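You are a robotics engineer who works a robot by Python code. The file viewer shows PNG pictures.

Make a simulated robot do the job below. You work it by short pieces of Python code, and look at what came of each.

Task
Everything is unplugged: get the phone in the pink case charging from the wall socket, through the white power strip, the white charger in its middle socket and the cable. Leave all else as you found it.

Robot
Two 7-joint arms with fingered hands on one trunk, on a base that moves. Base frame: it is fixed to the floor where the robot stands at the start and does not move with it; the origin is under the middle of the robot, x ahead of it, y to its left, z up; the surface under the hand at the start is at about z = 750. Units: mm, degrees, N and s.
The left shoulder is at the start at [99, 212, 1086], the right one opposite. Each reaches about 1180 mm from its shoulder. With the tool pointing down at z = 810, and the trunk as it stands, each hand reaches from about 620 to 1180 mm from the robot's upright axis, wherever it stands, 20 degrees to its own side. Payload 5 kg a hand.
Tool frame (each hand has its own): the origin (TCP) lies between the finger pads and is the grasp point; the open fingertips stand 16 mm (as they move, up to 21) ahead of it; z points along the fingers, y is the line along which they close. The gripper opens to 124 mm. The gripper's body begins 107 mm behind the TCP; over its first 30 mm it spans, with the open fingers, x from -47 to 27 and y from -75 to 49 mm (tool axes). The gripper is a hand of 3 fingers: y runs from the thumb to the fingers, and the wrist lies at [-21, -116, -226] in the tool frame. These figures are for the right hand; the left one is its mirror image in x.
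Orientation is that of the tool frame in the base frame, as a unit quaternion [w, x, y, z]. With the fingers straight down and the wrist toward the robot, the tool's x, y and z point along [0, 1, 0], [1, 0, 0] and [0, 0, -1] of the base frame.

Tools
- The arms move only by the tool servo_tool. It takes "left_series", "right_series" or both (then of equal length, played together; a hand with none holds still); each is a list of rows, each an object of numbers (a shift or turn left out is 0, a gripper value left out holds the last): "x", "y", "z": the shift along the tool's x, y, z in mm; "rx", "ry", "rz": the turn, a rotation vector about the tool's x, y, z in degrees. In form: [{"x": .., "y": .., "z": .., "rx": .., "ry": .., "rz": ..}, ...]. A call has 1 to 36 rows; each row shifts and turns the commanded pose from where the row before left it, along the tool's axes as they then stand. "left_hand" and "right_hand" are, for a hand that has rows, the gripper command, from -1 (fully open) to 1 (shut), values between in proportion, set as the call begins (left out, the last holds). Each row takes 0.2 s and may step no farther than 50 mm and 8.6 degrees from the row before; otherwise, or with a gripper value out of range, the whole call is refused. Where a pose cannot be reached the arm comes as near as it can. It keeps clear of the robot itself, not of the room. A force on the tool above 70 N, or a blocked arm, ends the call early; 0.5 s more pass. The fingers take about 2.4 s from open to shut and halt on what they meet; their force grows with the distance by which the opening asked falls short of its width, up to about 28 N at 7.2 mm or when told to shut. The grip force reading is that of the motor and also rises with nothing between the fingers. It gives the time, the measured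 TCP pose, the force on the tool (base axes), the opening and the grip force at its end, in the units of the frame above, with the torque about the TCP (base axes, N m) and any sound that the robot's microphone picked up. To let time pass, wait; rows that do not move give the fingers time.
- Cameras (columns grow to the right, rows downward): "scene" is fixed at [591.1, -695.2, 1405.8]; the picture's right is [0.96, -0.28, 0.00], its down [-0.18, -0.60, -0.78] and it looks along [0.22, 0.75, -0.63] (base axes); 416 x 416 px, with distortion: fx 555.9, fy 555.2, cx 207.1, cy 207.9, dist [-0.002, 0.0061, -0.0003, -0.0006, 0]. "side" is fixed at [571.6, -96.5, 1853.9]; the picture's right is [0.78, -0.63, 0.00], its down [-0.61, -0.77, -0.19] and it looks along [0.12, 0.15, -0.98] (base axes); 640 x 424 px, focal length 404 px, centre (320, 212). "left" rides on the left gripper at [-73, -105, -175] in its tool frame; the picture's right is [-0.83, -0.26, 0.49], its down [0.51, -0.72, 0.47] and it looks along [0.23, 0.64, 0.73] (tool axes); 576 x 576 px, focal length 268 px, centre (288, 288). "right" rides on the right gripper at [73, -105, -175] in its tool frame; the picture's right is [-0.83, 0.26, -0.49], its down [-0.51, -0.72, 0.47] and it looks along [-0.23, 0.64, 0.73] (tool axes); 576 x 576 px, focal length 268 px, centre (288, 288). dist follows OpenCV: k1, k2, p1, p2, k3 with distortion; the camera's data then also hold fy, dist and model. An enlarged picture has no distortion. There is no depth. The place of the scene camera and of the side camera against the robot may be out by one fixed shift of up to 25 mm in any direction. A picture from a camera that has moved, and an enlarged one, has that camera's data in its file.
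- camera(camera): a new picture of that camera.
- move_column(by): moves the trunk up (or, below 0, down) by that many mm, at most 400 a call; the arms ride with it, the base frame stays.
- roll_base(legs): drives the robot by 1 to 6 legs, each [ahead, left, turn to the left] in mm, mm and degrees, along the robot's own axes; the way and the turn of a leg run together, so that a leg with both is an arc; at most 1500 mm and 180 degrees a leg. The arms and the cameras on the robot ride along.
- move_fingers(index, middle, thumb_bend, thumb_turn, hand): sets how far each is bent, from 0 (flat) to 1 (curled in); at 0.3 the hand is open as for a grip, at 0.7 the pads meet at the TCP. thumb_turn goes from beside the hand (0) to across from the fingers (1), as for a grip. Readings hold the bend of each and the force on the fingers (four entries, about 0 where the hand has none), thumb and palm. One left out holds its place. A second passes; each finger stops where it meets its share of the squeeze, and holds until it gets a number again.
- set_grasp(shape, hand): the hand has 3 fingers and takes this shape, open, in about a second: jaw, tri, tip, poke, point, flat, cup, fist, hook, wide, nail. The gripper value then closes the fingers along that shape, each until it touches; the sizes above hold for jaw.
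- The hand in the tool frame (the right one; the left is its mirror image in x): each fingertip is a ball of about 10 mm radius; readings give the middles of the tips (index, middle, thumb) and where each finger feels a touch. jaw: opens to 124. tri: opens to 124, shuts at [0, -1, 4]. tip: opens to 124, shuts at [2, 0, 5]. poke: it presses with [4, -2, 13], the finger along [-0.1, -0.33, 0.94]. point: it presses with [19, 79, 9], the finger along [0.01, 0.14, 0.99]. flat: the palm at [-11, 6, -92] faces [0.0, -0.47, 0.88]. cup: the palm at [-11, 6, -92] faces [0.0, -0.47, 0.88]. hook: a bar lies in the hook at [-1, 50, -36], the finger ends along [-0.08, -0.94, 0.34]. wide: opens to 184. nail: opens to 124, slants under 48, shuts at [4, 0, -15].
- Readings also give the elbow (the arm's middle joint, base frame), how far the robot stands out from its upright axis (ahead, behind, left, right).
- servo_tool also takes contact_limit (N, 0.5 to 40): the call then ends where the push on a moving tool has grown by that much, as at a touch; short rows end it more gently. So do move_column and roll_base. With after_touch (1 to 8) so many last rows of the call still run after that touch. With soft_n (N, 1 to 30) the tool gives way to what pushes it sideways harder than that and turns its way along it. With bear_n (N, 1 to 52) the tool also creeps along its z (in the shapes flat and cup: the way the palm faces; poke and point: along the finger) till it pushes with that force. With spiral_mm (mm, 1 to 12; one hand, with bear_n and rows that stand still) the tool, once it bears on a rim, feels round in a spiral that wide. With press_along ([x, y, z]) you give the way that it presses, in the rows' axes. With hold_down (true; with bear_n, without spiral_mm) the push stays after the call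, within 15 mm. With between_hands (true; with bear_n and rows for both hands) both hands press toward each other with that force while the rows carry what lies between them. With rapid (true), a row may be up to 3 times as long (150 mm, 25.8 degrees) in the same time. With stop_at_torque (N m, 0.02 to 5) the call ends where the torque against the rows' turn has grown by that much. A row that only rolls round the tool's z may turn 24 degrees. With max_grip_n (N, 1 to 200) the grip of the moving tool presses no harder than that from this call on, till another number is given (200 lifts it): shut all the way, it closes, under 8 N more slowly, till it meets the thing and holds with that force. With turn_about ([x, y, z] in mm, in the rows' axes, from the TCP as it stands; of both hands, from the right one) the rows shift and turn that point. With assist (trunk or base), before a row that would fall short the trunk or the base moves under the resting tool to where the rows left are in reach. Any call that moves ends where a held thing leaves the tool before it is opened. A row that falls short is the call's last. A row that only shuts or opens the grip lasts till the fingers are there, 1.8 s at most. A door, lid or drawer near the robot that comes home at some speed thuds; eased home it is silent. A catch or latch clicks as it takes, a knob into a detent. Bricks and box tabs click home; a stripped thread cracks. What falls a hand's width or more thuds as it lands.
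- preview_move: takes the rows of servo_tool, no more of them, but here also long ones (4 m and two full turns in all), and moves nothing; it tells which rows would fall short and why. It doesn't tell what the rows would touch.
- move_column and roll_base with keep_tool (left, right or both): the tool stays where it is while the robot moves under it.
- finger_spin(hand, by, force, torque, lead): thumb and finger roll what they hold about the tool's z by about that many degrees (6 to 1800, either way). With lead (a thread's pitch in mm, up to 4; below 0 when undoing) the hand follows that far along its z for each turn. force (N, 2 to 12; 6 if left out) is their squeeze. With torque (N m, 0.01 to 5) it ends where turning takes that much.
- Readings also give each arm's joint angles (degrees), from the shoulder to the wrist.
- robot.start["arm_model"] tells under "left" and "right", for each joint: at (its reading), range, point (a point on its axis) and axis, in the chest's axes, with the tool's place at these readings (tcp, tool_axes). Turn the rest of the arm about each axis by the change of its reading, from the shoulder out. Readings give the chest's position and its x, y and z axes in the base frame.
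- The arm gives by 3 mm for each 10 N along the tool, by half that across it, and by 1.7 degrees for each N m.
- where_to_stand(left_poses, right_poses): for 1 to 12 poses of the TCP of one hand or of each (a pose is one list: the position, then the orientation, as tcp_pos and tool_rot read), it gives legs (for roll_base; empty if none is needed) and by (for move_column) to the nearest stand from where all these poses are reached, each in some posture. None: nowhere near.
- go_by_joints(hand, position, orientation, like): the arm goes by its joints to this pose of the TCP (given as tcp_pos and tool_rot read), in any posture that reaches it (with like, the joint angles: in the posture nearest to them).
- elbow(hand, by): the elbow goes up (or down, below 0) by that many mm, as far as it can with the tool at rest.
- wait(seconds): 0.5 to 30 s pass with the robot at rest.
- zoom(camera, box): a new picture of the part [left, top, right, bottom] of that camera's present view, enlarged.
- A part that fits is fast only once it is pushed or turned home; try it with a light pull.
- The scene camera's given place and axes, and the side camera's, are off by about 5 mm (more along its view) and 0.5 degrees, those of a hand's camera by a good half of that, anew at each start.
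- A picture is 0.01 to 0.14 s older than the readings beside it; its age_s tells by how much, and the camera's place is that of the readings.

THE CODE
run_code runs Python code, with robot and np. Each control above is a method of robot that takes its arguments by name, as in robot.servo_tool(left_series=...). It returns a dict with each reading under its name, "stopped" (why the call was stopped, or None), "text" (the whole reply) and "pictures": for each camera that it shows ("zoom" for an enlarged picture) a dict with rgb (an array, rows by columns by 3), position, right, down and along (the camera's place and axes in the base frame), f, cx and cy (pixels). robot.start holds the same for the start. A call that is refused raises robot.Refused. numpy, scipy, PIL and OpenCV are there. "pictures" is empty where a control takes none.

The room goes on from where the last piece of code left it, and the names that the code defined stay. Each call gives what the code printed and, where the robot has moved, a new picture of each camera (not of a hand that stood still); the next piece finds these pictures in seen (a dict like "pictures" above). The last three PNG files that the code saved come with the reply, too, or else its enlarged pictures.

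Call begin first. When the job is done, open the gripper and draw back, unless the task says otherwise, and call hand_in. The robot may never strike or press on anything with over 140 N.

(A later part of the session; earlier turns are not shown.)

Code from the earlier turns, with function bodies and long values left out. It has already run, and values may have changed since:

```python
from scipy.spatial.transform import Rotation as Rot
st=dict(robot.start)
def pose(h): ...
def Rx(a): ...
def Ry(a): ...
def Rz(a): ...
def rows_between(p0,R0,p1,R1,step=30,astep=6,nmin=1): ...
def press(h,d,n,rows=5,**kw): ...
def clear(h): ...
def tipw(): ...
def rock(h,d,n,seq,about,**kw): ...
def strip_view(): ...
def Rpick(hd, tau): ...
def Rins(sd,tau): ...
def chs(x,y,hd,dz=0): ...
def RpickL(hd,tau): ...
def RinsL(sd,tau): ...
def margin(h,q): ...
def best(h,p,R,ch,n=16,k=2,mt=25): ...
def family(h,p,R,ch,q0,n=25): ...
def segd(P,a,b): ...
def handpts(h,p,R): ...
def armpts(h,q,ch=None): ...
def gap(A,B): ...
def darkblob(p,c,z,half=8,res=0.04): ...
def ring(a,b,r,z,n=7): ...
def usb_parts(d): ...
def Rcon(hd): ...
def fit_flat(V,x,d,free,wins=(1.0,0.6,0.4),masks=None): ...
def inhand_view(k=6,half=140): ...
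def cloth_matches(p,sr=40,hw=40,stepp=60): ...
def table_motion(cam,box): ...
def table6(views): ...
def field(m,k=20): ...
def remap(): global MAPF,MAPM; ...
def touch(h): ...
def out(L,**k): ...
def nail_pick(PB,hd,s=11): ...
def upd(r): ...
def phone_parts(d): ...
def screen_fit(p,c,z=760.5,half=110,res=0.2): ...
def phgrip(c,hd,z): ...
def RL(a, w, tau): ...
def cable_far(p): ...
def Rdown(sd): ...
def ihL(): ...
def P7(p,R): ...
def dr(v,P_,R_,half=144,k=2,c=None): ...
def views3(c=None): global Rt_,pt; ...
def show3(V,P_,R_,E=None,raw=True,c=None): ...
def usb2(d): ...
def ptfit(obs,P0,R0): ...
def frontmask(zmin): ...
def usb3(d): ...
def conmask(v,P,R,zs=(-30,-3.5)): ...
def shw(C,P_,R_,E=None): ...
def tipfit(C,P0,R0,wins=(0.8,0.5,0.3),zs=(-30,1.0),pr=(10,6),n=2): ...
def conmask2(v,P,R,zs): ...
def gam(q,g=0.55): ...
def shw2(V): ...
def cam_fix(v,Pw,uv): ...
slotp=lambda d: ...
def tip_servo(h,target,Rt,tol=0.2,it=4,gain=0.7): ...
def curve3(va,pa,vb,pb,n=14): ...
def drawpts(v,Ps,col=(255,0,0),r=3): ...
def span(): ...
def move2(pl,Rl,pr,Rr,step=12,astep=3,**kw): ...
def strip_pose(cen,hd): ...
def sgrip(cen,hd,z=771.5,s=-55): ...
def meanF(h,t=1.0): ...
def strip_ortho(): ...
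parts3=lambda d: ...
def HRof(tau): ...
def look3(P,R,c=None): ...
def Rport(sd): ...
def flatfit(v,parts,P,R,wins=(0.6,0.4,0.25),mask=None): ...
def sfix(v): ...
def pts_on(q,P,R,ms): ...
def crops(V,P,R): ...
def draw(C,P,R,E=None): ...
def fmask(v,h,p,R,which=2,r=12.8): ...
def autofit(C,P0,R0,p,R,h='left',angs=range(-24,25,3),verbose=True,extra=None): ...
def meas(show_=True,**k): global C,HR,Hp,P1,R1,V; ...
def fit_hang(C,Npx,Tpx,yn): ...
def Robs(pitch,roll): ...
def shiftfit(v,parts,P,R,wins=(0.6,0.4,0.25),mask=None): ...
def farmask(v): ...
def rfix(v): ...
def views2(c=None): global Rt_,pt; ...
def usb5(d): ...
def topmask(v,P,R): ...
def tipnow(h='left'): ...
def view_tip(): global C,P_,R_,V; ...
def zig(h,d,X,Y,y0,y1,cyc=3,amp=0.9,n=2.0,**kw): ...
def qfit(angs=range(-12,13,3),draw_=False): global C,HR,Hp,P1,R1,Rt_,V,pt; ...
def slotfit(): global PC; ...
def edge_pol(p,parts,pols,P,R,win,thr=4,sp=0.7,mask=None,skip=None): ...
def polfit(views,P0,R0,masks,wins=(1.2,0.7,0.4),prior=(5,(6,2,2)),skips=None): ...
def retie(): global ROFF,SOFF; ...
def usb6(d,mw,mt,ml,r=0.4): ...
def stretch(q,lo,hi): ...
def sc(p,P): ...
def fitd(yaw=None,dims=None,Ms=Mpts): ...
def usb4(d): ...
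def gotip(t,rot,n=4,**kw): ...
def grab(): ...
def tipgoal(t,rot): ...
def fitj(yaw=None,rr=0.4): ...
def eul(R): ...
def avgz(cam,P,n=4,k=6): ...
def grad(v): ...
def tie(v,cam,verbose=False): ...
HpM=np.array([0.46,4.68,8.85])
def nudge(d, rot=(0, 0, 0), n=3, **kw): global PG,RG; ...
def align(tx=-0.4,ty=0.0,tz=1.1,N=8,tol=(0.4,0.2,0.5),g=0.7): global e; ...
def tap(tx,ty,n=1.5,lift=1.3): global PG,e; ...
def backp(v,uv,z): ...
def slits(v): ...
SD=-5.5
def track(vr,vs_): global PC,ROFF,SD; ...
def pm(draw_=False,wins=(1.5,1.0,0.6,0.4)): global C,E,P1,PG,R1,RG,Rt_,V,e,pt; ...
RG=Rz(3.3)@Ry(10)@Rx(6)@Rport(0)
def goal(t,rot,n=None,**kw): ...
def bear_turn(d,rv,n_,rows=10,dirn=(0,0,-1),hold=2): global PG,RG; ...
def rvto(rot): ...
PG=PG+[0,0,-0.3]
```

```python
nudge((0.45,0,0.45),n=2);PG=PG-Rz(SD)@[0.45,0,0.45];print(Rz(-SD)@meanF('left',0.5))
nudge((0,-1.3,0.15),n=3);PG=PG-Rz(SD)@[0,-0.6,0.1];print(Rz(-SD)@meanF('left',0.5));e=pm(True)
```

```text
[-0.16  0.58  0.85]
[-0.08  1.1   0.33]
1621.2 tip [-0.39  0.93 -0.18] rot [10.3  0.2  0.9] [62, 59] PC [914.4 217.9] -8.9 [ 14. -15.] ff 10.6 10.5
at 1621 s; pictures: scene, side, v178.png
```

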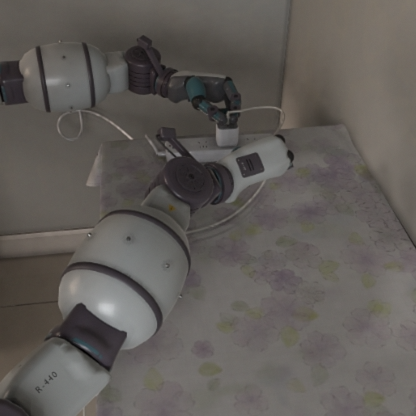

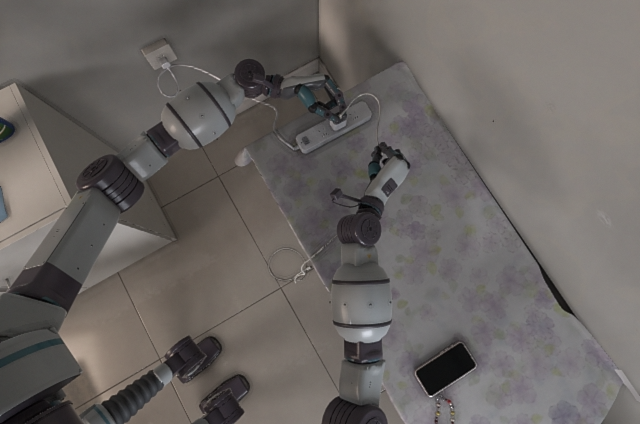

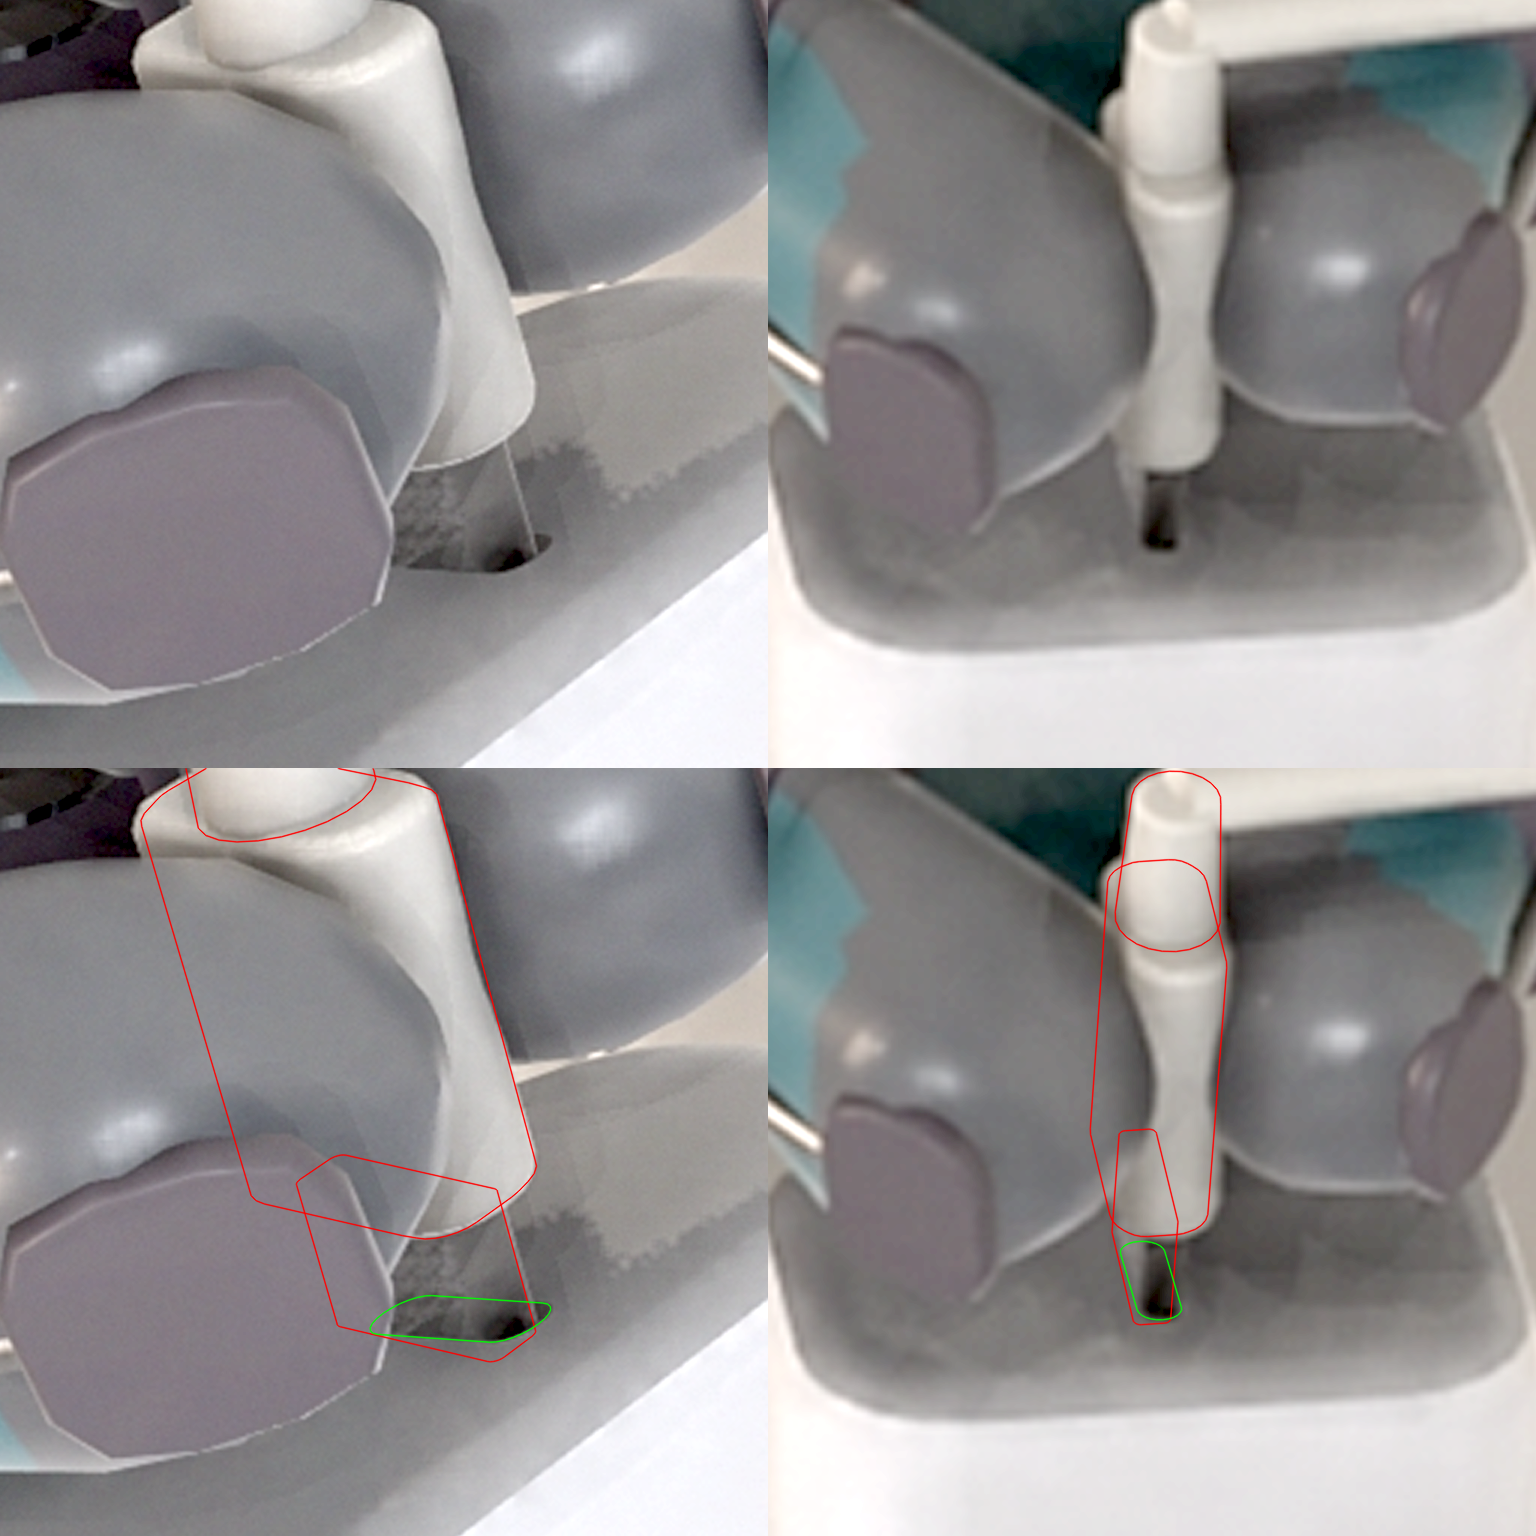

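```python
bear_turn((0,0.1,0),rvto((1,0,0)),3,rows=9,hold=3);PG=PG+[0,0,-0.8];e=pm(True,wins=(2,1.2,0.7,0.4))
```

```text
F [-0.25 -0.18  2.79] None
  tie [ 0.9 -0.6] 0.68
1623.8 tip [ 0.23  1.81 -0.23] rot [3.9 0.1 0.1] [68, 61] PC [914.4 218.1] -9.0 [ 14. -16.] ff 10.4 10.2
at 1624 s; pictures: scene, left, side, v179.png
```

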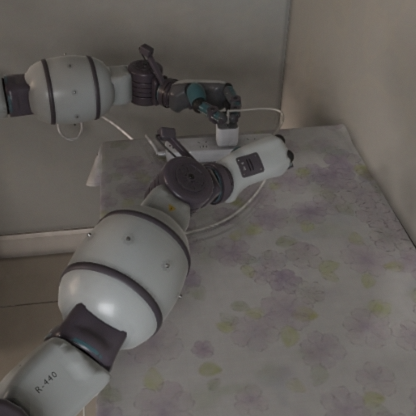

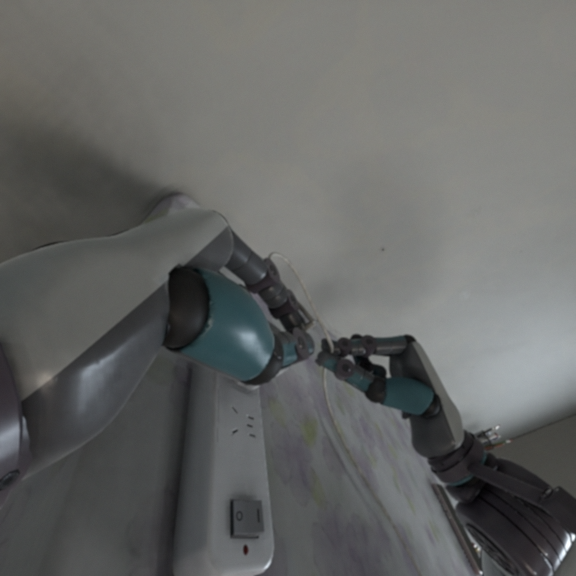

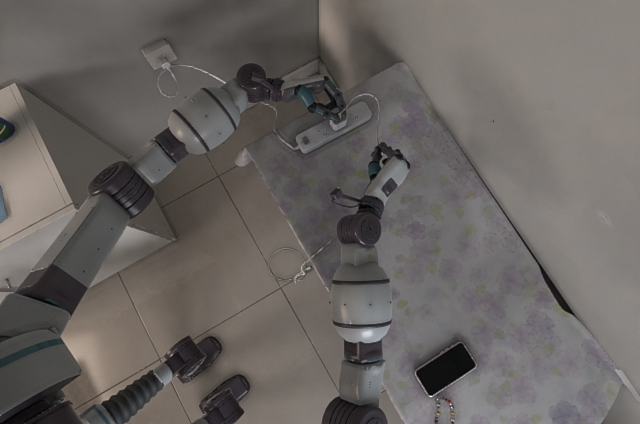

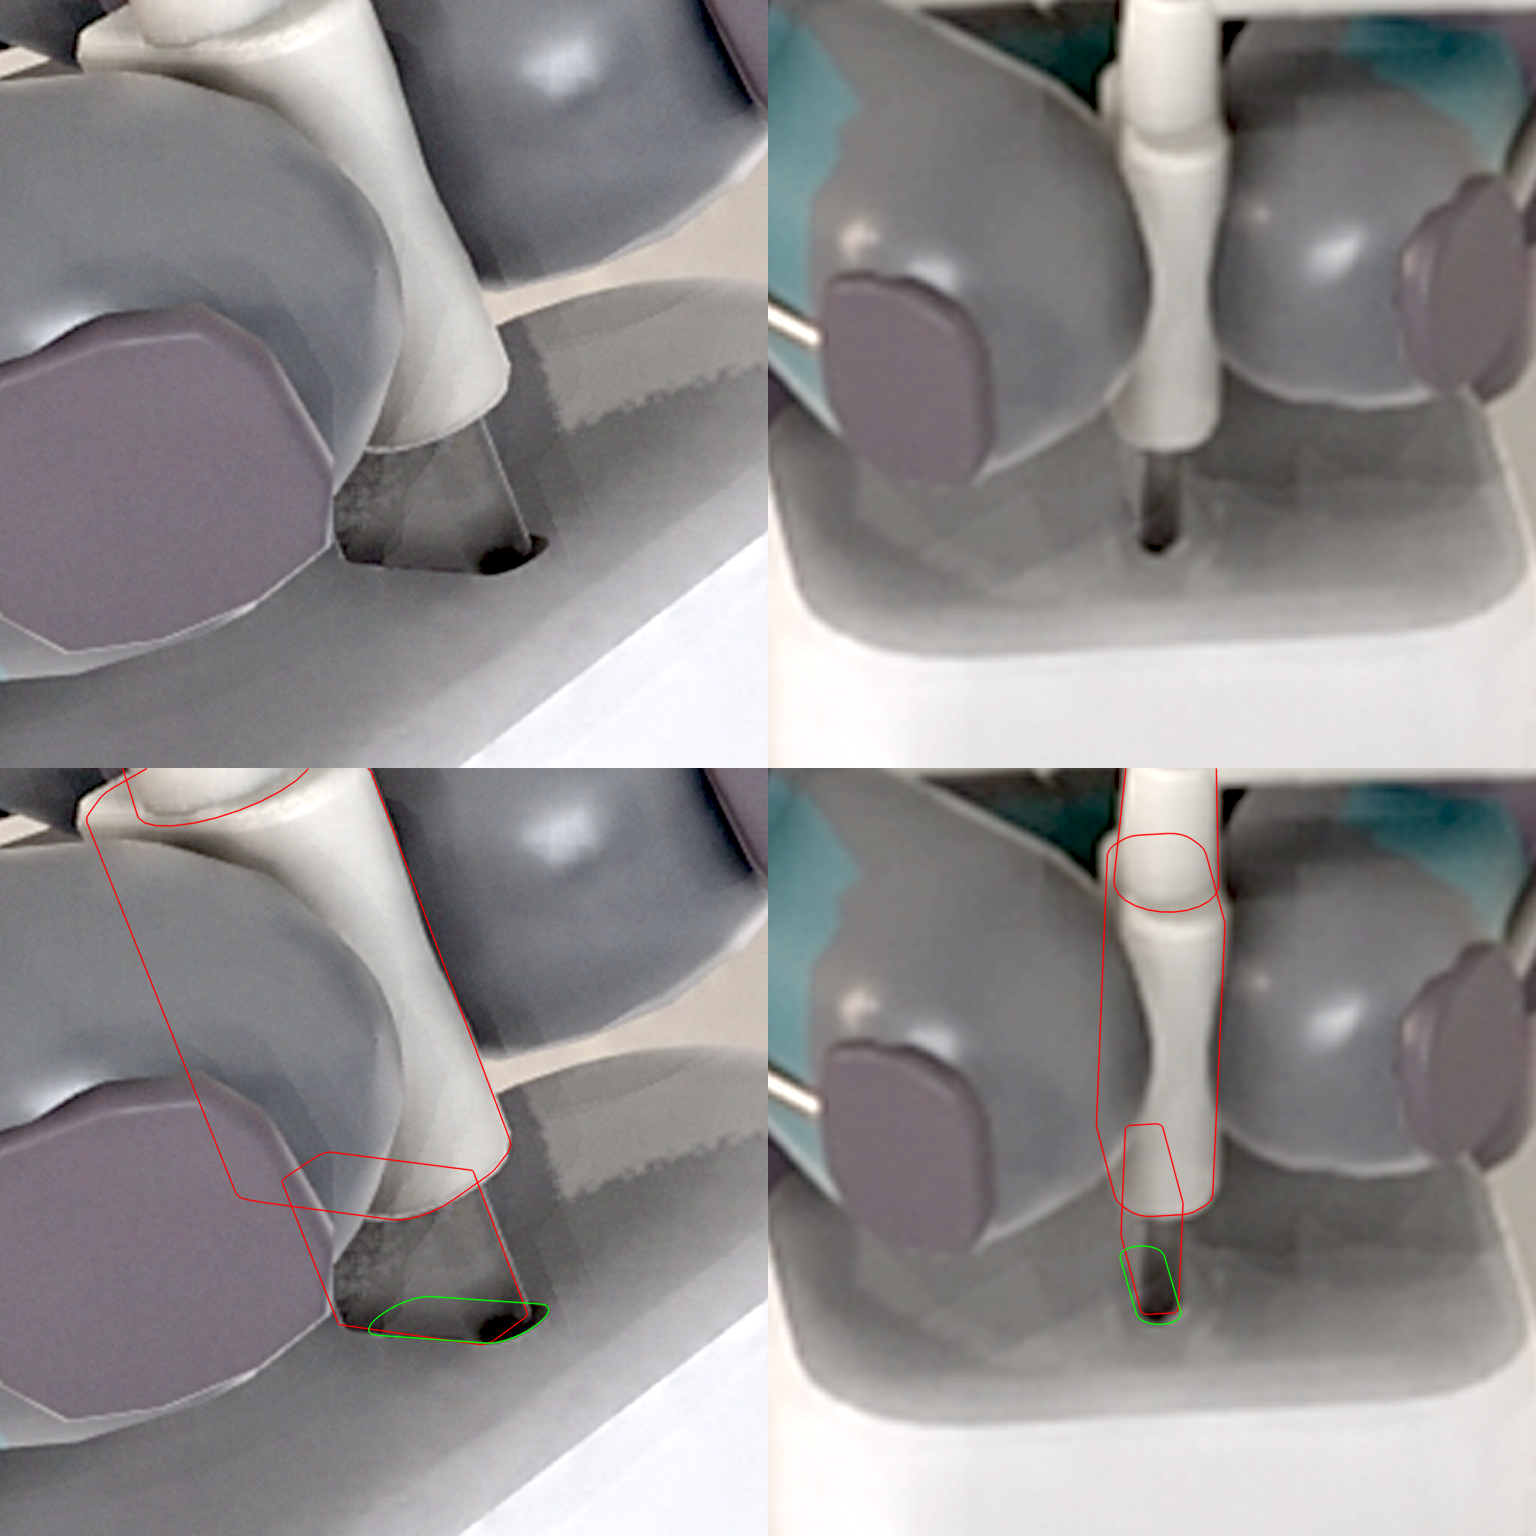

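```python
nudge((0.05,0,0.65),n=2);PG=PG-Rz(SD)@[0.05,0,0.6];print(Rz(-SD)@meanF('left',0.5))
nudge((0,-1.6,0.0),n=3);PG=PG-Rz(SD)@[0,-0.6,0.0];print(Rz(-SD)@meanF('left',0.5));e=pm(True)
```

```text
[ 0.02 -0.05  2.31]
[0.33 0.8  2.79]
  tie [-0.9  0.7] 0.68
1626.0 tip [ 0.09  1.54 -0.17] rot [5.2 0.  0.1] [61, 59] PC [914.4 218. ] -9.0 [ 14. -15.] ff 10.5 10.1
at 1626 s; pictures: scene, side, v180.png
```

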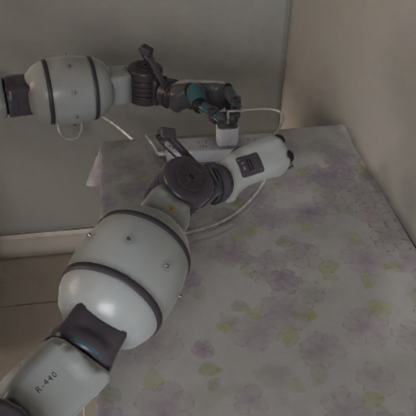

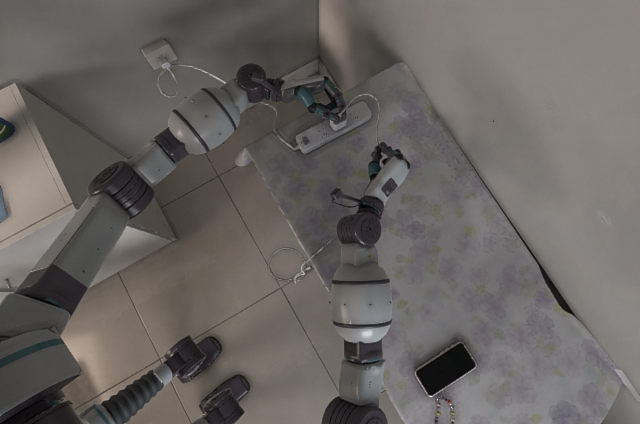

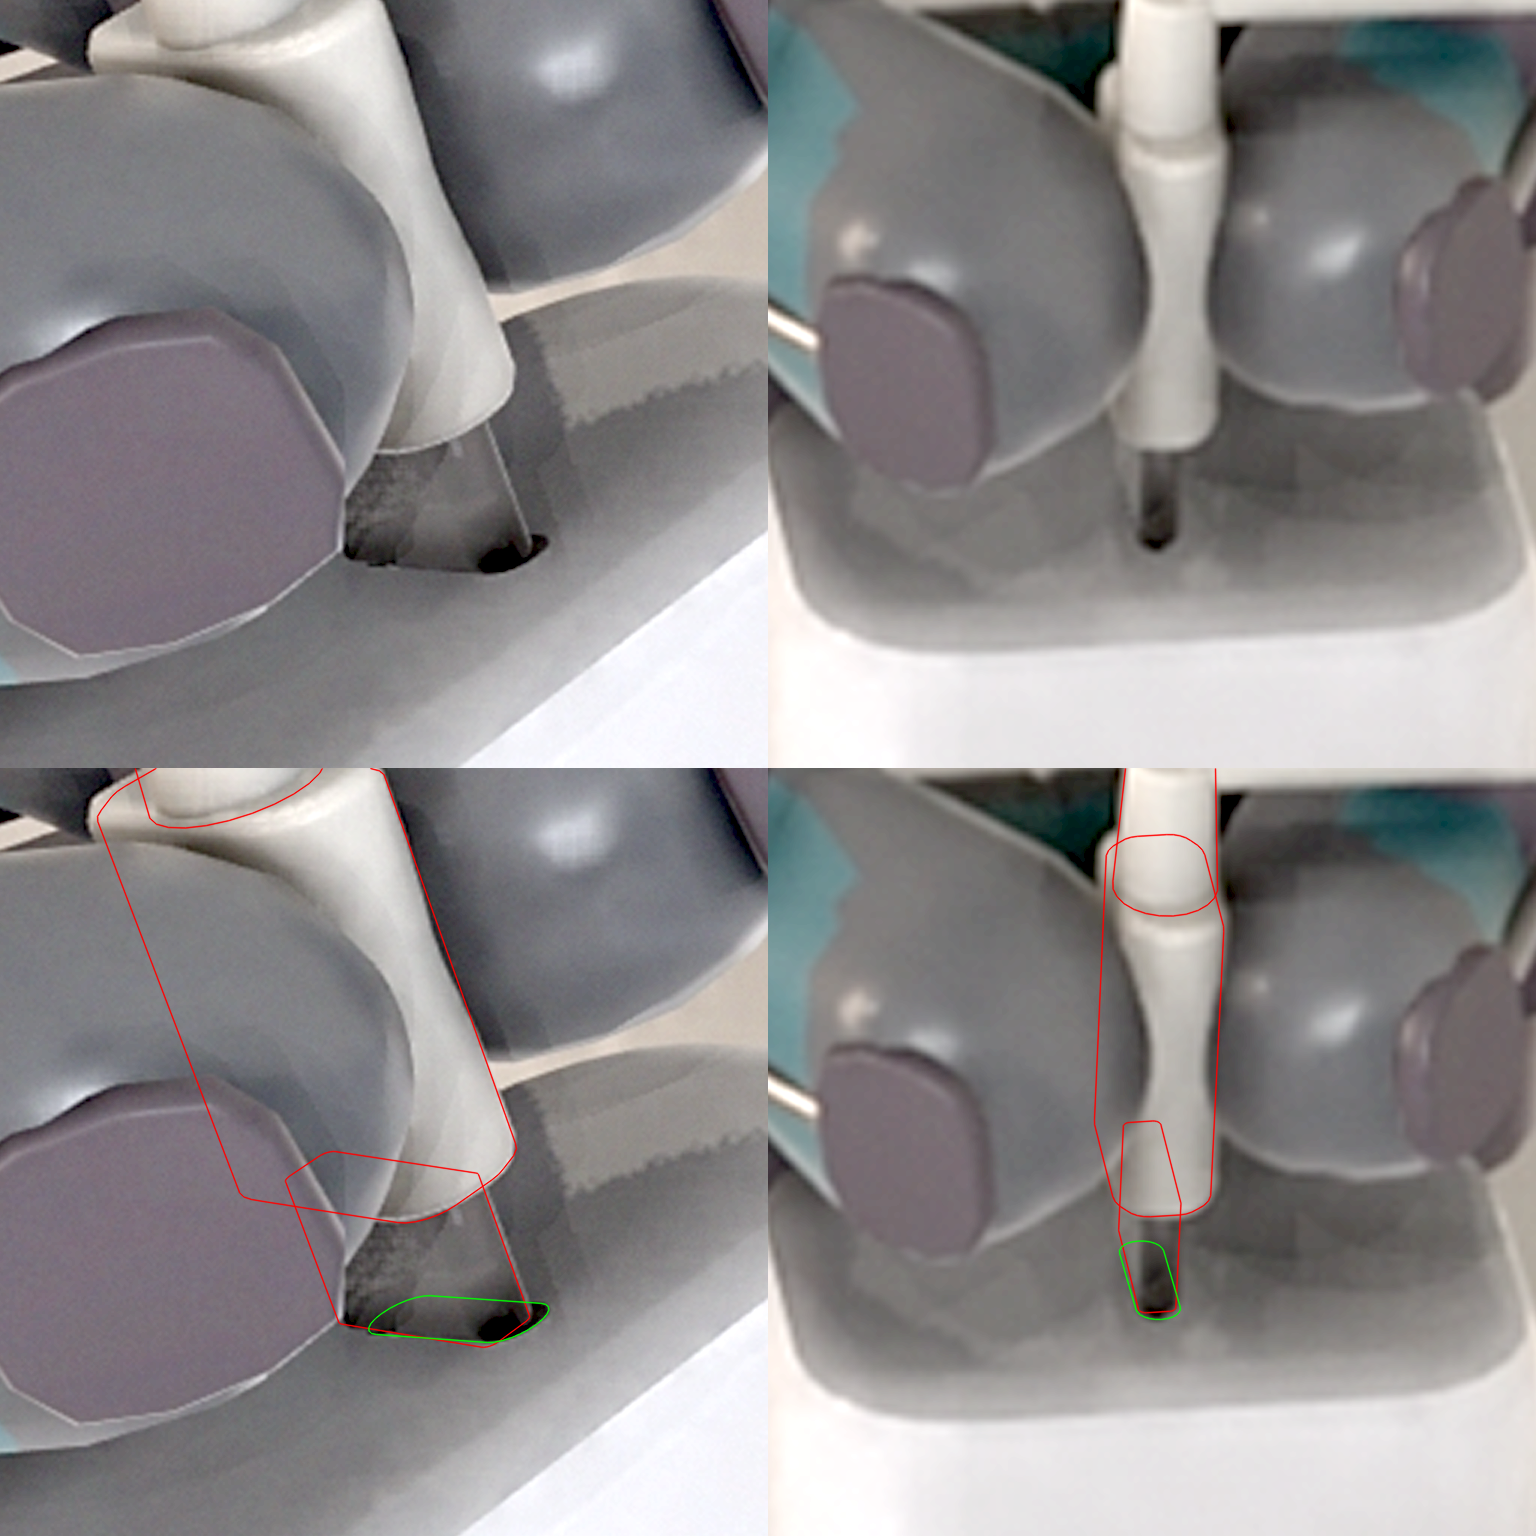

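```python
for i in range(5):
    P_=PG.copy();nudge((-0.05,-0.15,0.55),n=2);PG=P_;F=Rz(-SD)@meanF('left',0.5);print(F)
    if F[2]<0.9: break
PG=PG+Rz(SD)@[0,-0.4,0];e=pm(True)
```

```text
[0.39 0.53 2.64]
[1.12 0.96 1.09]
[ 0.01  0.35 -0.49]
  tie [ 0.6 -0.4] 0.71
1629.4 tip [0.12 1.65 0.57] rot [4.  0.1 2.4] [64, 57] PC [913.7 216.5] -11.4 [ 14. -15.] ff 10.5 10.3
at 1630 s; pictures: scene, side, v181.png
```

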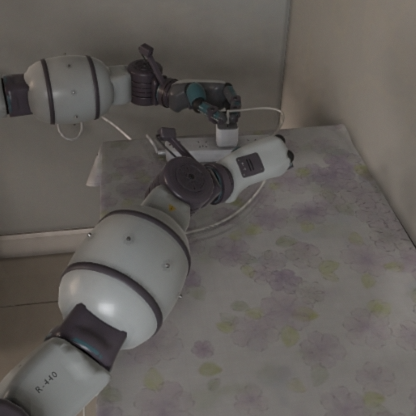

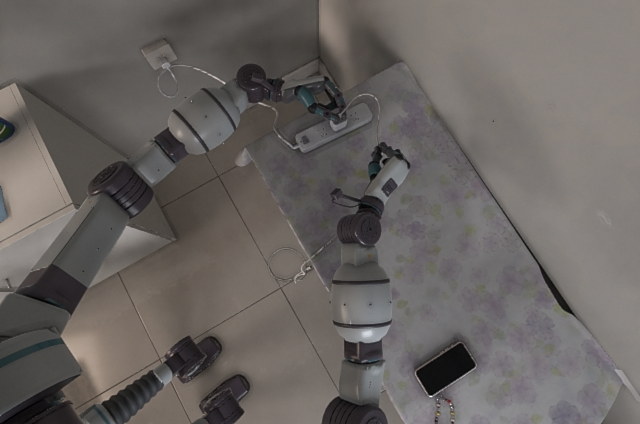

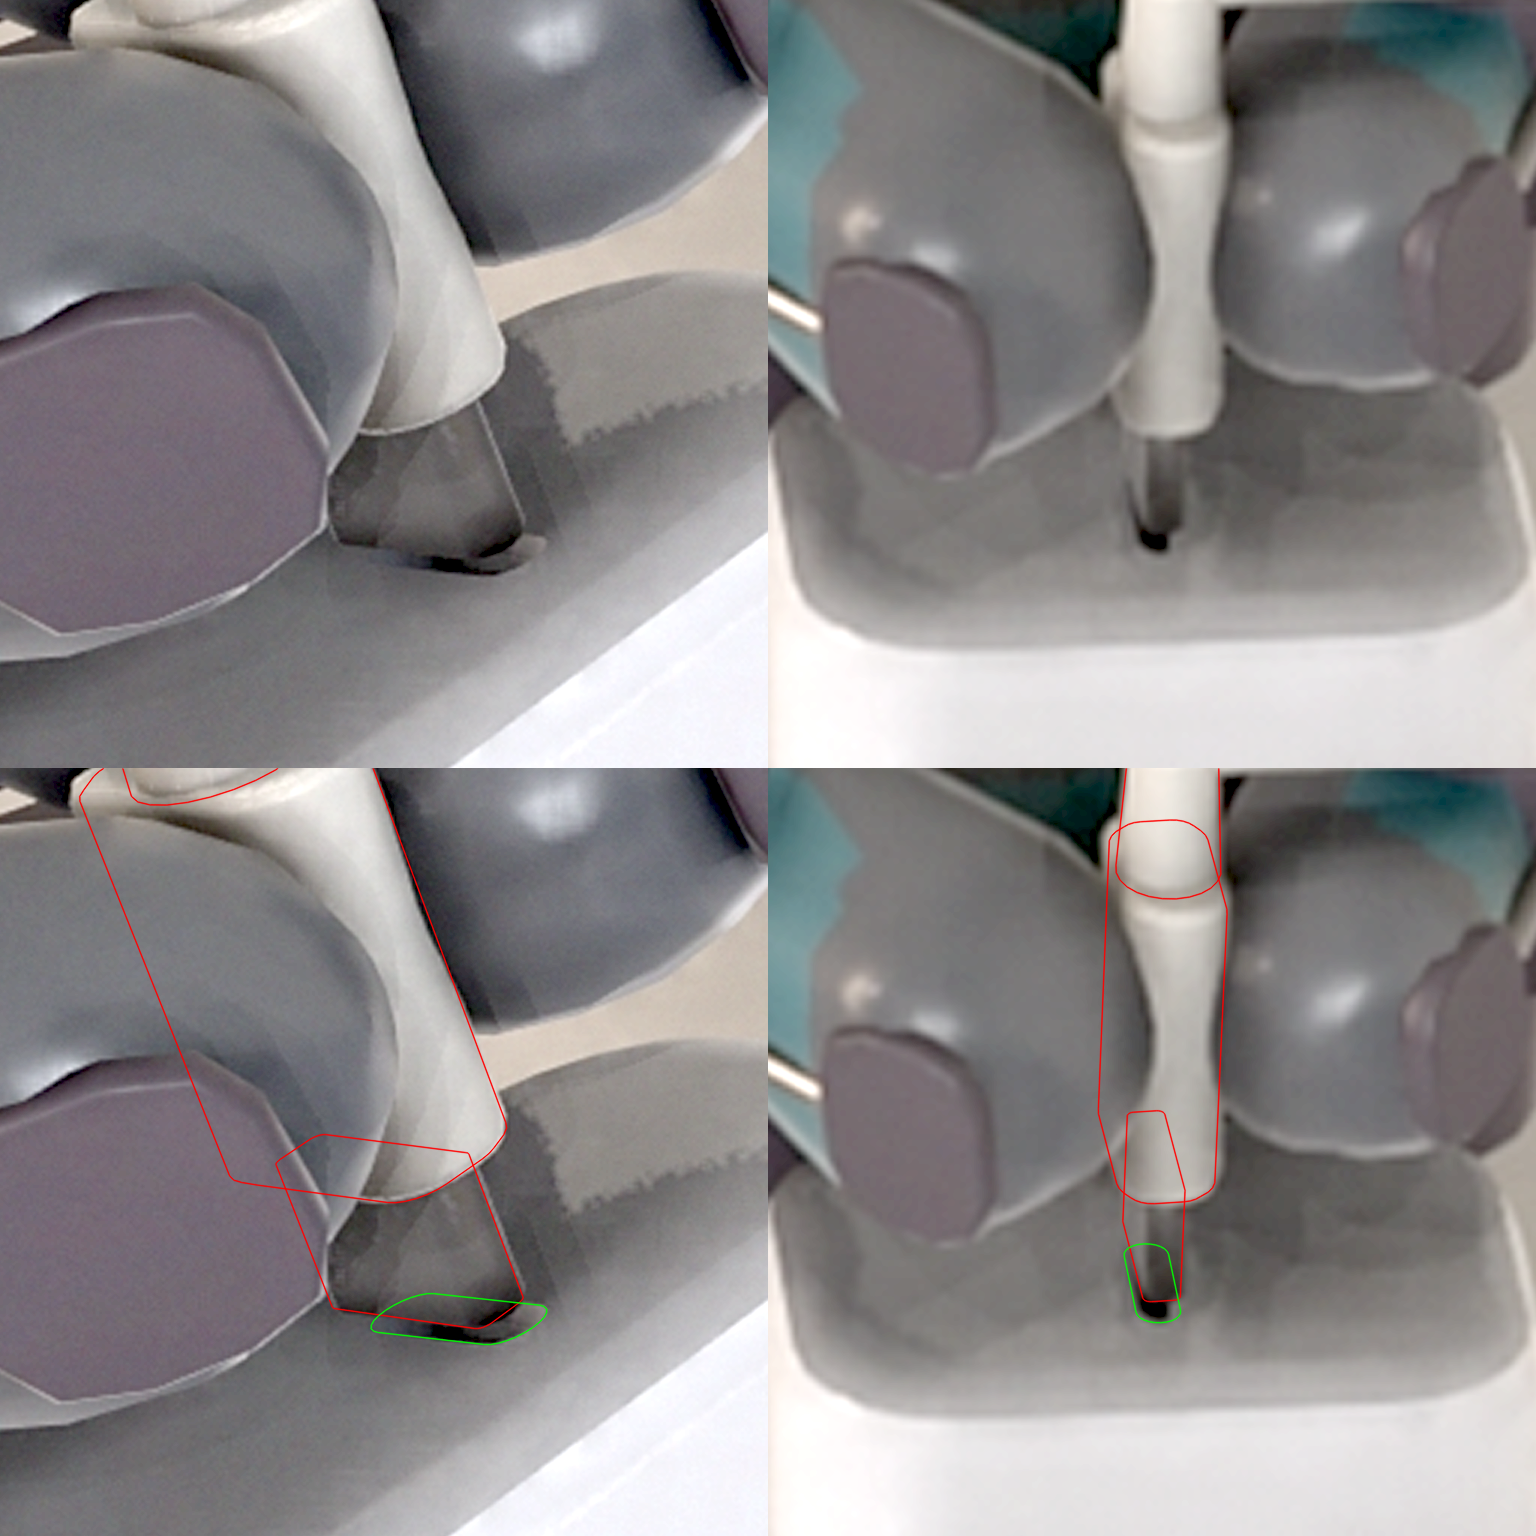

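```python
goal((0,0.3,2.2),(7,1.5,0),n=4);e=pm()
ok=align(-0.1,0.15,1.7,N=7,tol=(0.2,0.25,0.6),g=0.75);print(ok)
e=pm(True)
```

```text
1630.8 tip [0.71 0.05 2.31] rot [ 7.3  1.4 -0. ] [67, 57] PC [913.6 216.6] -11.3 [ 14. -16.] ff 10.4 10.3
1633.0 tip [-0.5   0.12  2.79] rot [6.6 2.5 0.1] [69, 57] PC [913.6 216.6] -11.3 [ 13. -15.] ff 10.4 10.4
1634.6 tip [-0.34  0.61  1.74] rot [7.6 2.1 0. ] [71, 63] PC [913.6 216.6] -11.3 [ 13. -15.] ff 10.5 10.4
1635.4 tip [0.77 0.72 1.59] rot [7.8 2.  0. ] [71, 58] PC [913.6 216.6] -11.3 [ 14. -15.] ff 10.6 10.4
1636.1 tip [-0.28 -0.77  1.74] rot [7.8 2.  0. ] [69, 64] PC [913.6 216.6] -11.3 [ 12. -16.] ff 10.5 10.4
1636.6 tip [-0.08  0.31  0.82] rot [7.7 1.5 0. ] [73, 64] PC [913.4 216.7] -11.4 [ 14. -16.] ff 10.5 10.2
1637.2 tip [-0.11  0.3   0.86] rot [8.3 1.5 0. ] [70, 60] PC [913.4 216.8] -11.4 [ 13. -15.] ff 10.6 10.3
1637.7 tip [-0.39  0.3   1.96] rot [7.9 1.9 0.2] [63, 60] PC [913.4 216.7] -11.5 [ 13. -15.] ff 10.5 10.2
False
1637.7 tip [-0.36  0.34  1.93] rot [8.  1.8 0.1] [64, 60] PC [913.4 216.7] -11.5 [ 13. -15.] ff 10.5 10.2
at 1638 s; pictures: scene, left, side, v188.png, v189.png, v190.png
```

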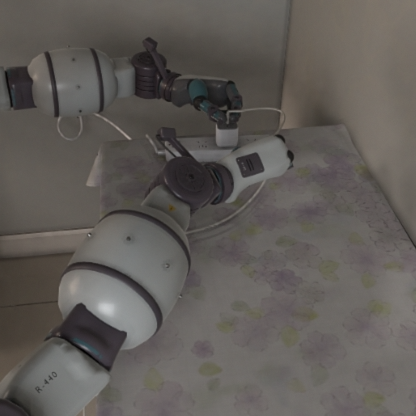

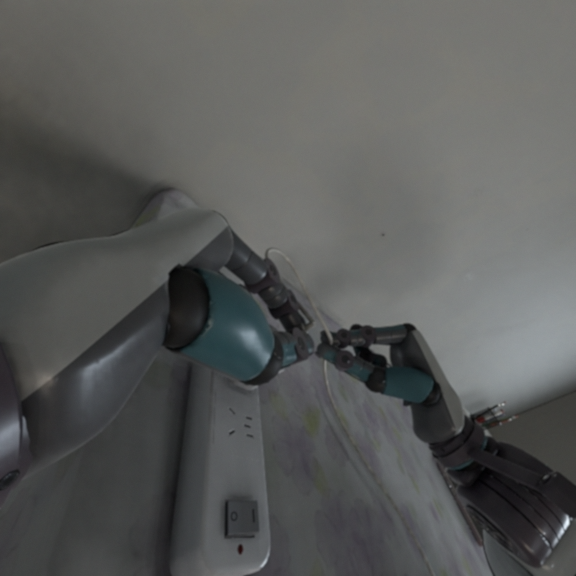

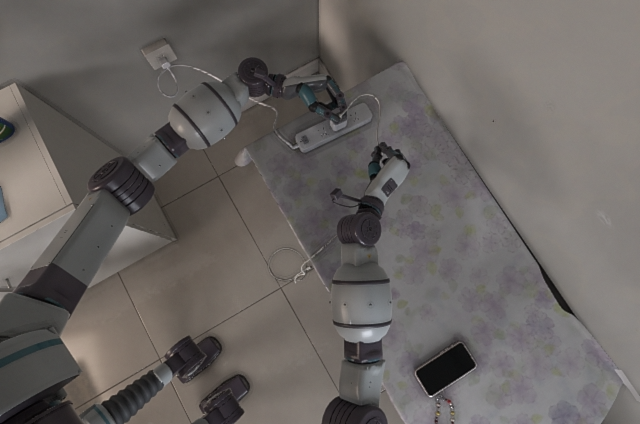

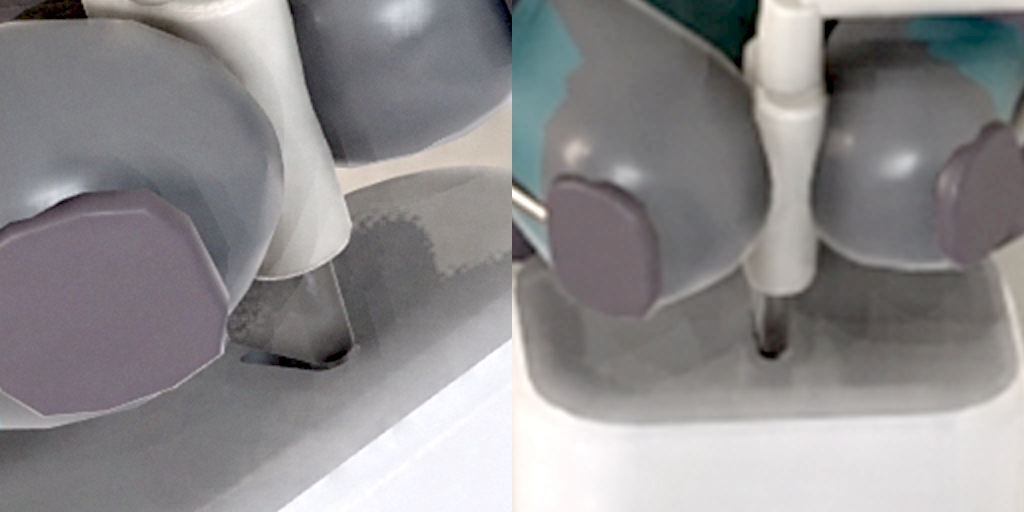

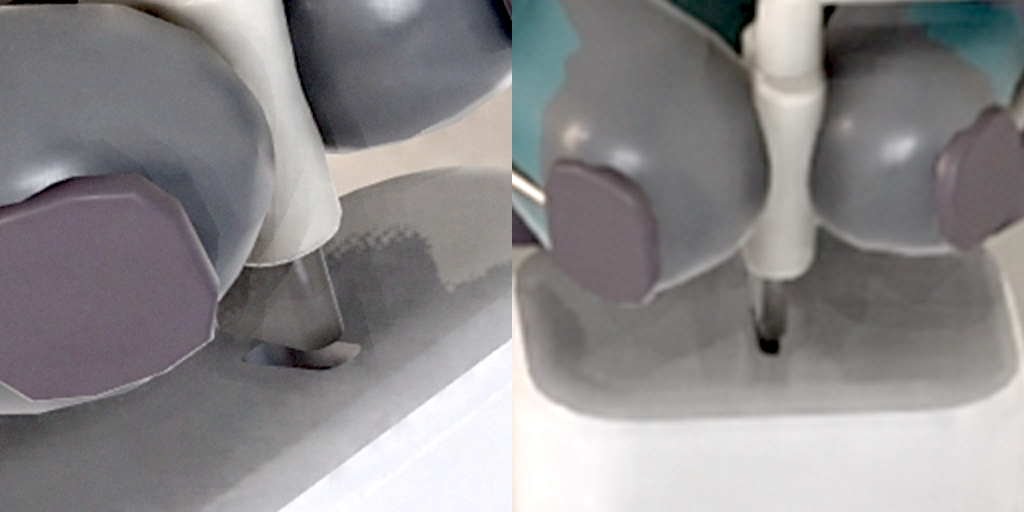

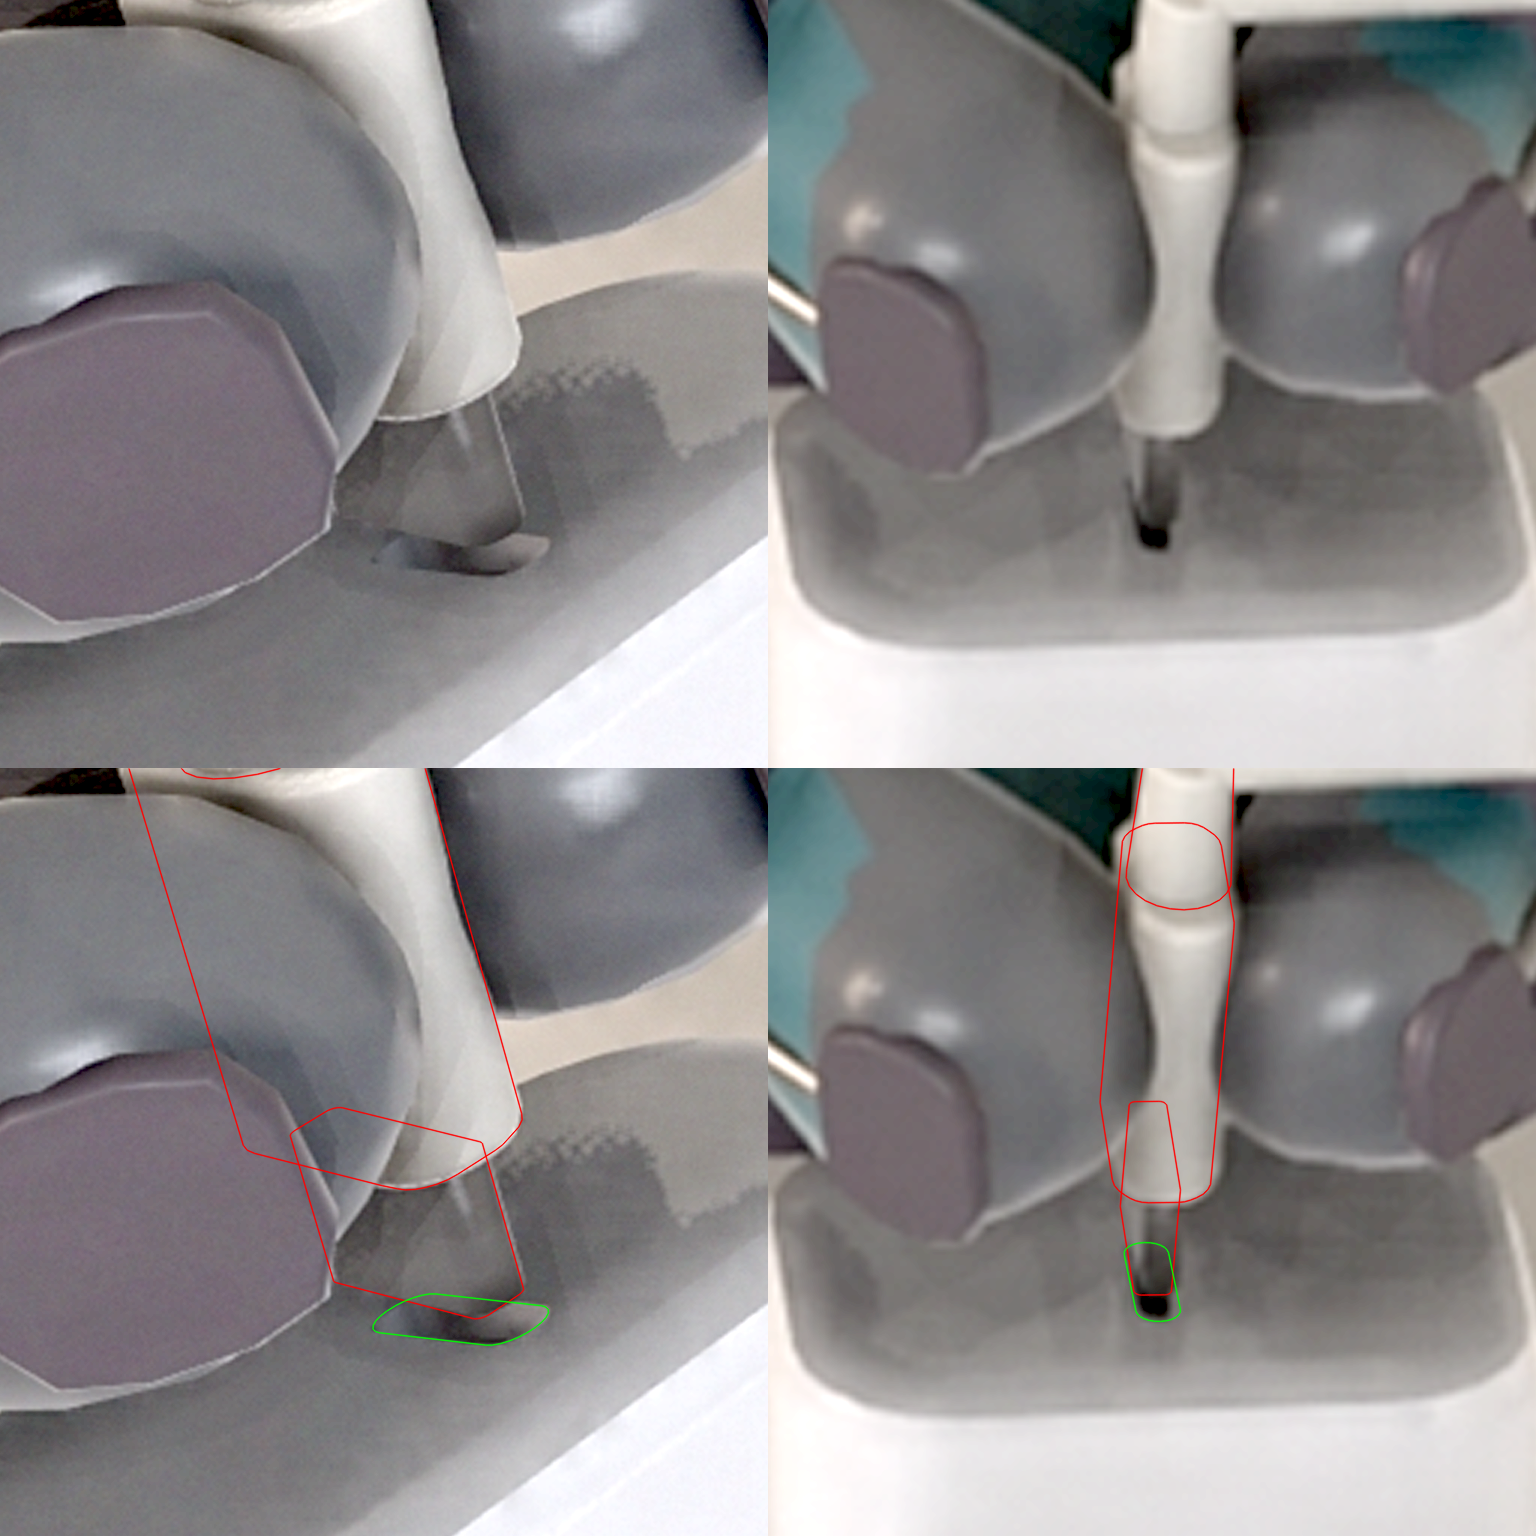

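```python
goal((-0.5,0.7,3.0),(12.5,8,0),n=7);e=pm();print(clear('left'),pose('left')[1][:,2].round(2))
ok=align(-0.5,0.65,2.5,N=7,tol=(0.35,0.35,0.7),g=0.6);print(ok)
if ok:
    r=press('left',(0,0,-1),1.2,rows=6);print(r['stopped'],Rz(-SD)@st['left_mean force']);PG=PG+[0,0,0.8-e[2]];e=pm(True)
```

```text
1639.6 tip [-0.86  1.02  3.88] rot [13.  8.  0.] [60, 58] PC [913.4 216.7] -11.5 [ 13. -15.] ff 10.5 10.3
{'cab': 135, 'items': 152, 'table': 109, 'wallL': 316} [-0.06 -0.97 -0.22]
1640.3 tip [-0.48  1.44  2.47] rot [13.2  7.9 -0. ] [61, 54] PC [913.4 216.7] -11.5 [ 13. -16.] ff 10.4 10.2
1641.0 tip [-0.69  0.11  3.73] rot [12.9  8.1  0. ] [70, 58] PC [913.4 216.7] -11.5 [ 13. -15.] ff 10.5 10.2
1641.5 tip [-0.37 -0.77  2.95] rot [12.7  8.3  0.1] [71, 62] PC [913.4 216.7] -11.5 [ 14. -15.] ff 10.6 10.3
1642.1 tip [-0.04 -0.1   1.72] rot [12.4  8.6  0.1] [68, 61] PC [913.4 216.7] -11.5 [ 13. -15.] ff 10.6 10.2
1644.1 tip [-0.49  2.05  2.48] rot [12.5  8.3  0.1] [65, 55] PC [913.4 216.7] -11.5 [ 13. -15.] ff 10.4 10.4
1644.8 tip [-0.47  0.37  2.82] rot [12.9  8.2  0.1] [67, 58] PC [913.4 216.7] -11.5 [ 14. -16.] ff 10.4 10.3
True
None [-0.2   0.31  0.23]
1646.2 tip [-0.36  0.55  1.14] rot [12.9  8.1  0. ] [64, 61] PC [913.2 216.5] -11.5 [ 13. -15.] ff 10.6 10.2
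at 1646 s; pictures: scene, left, side, v196.png, v197.png, v198.png
```

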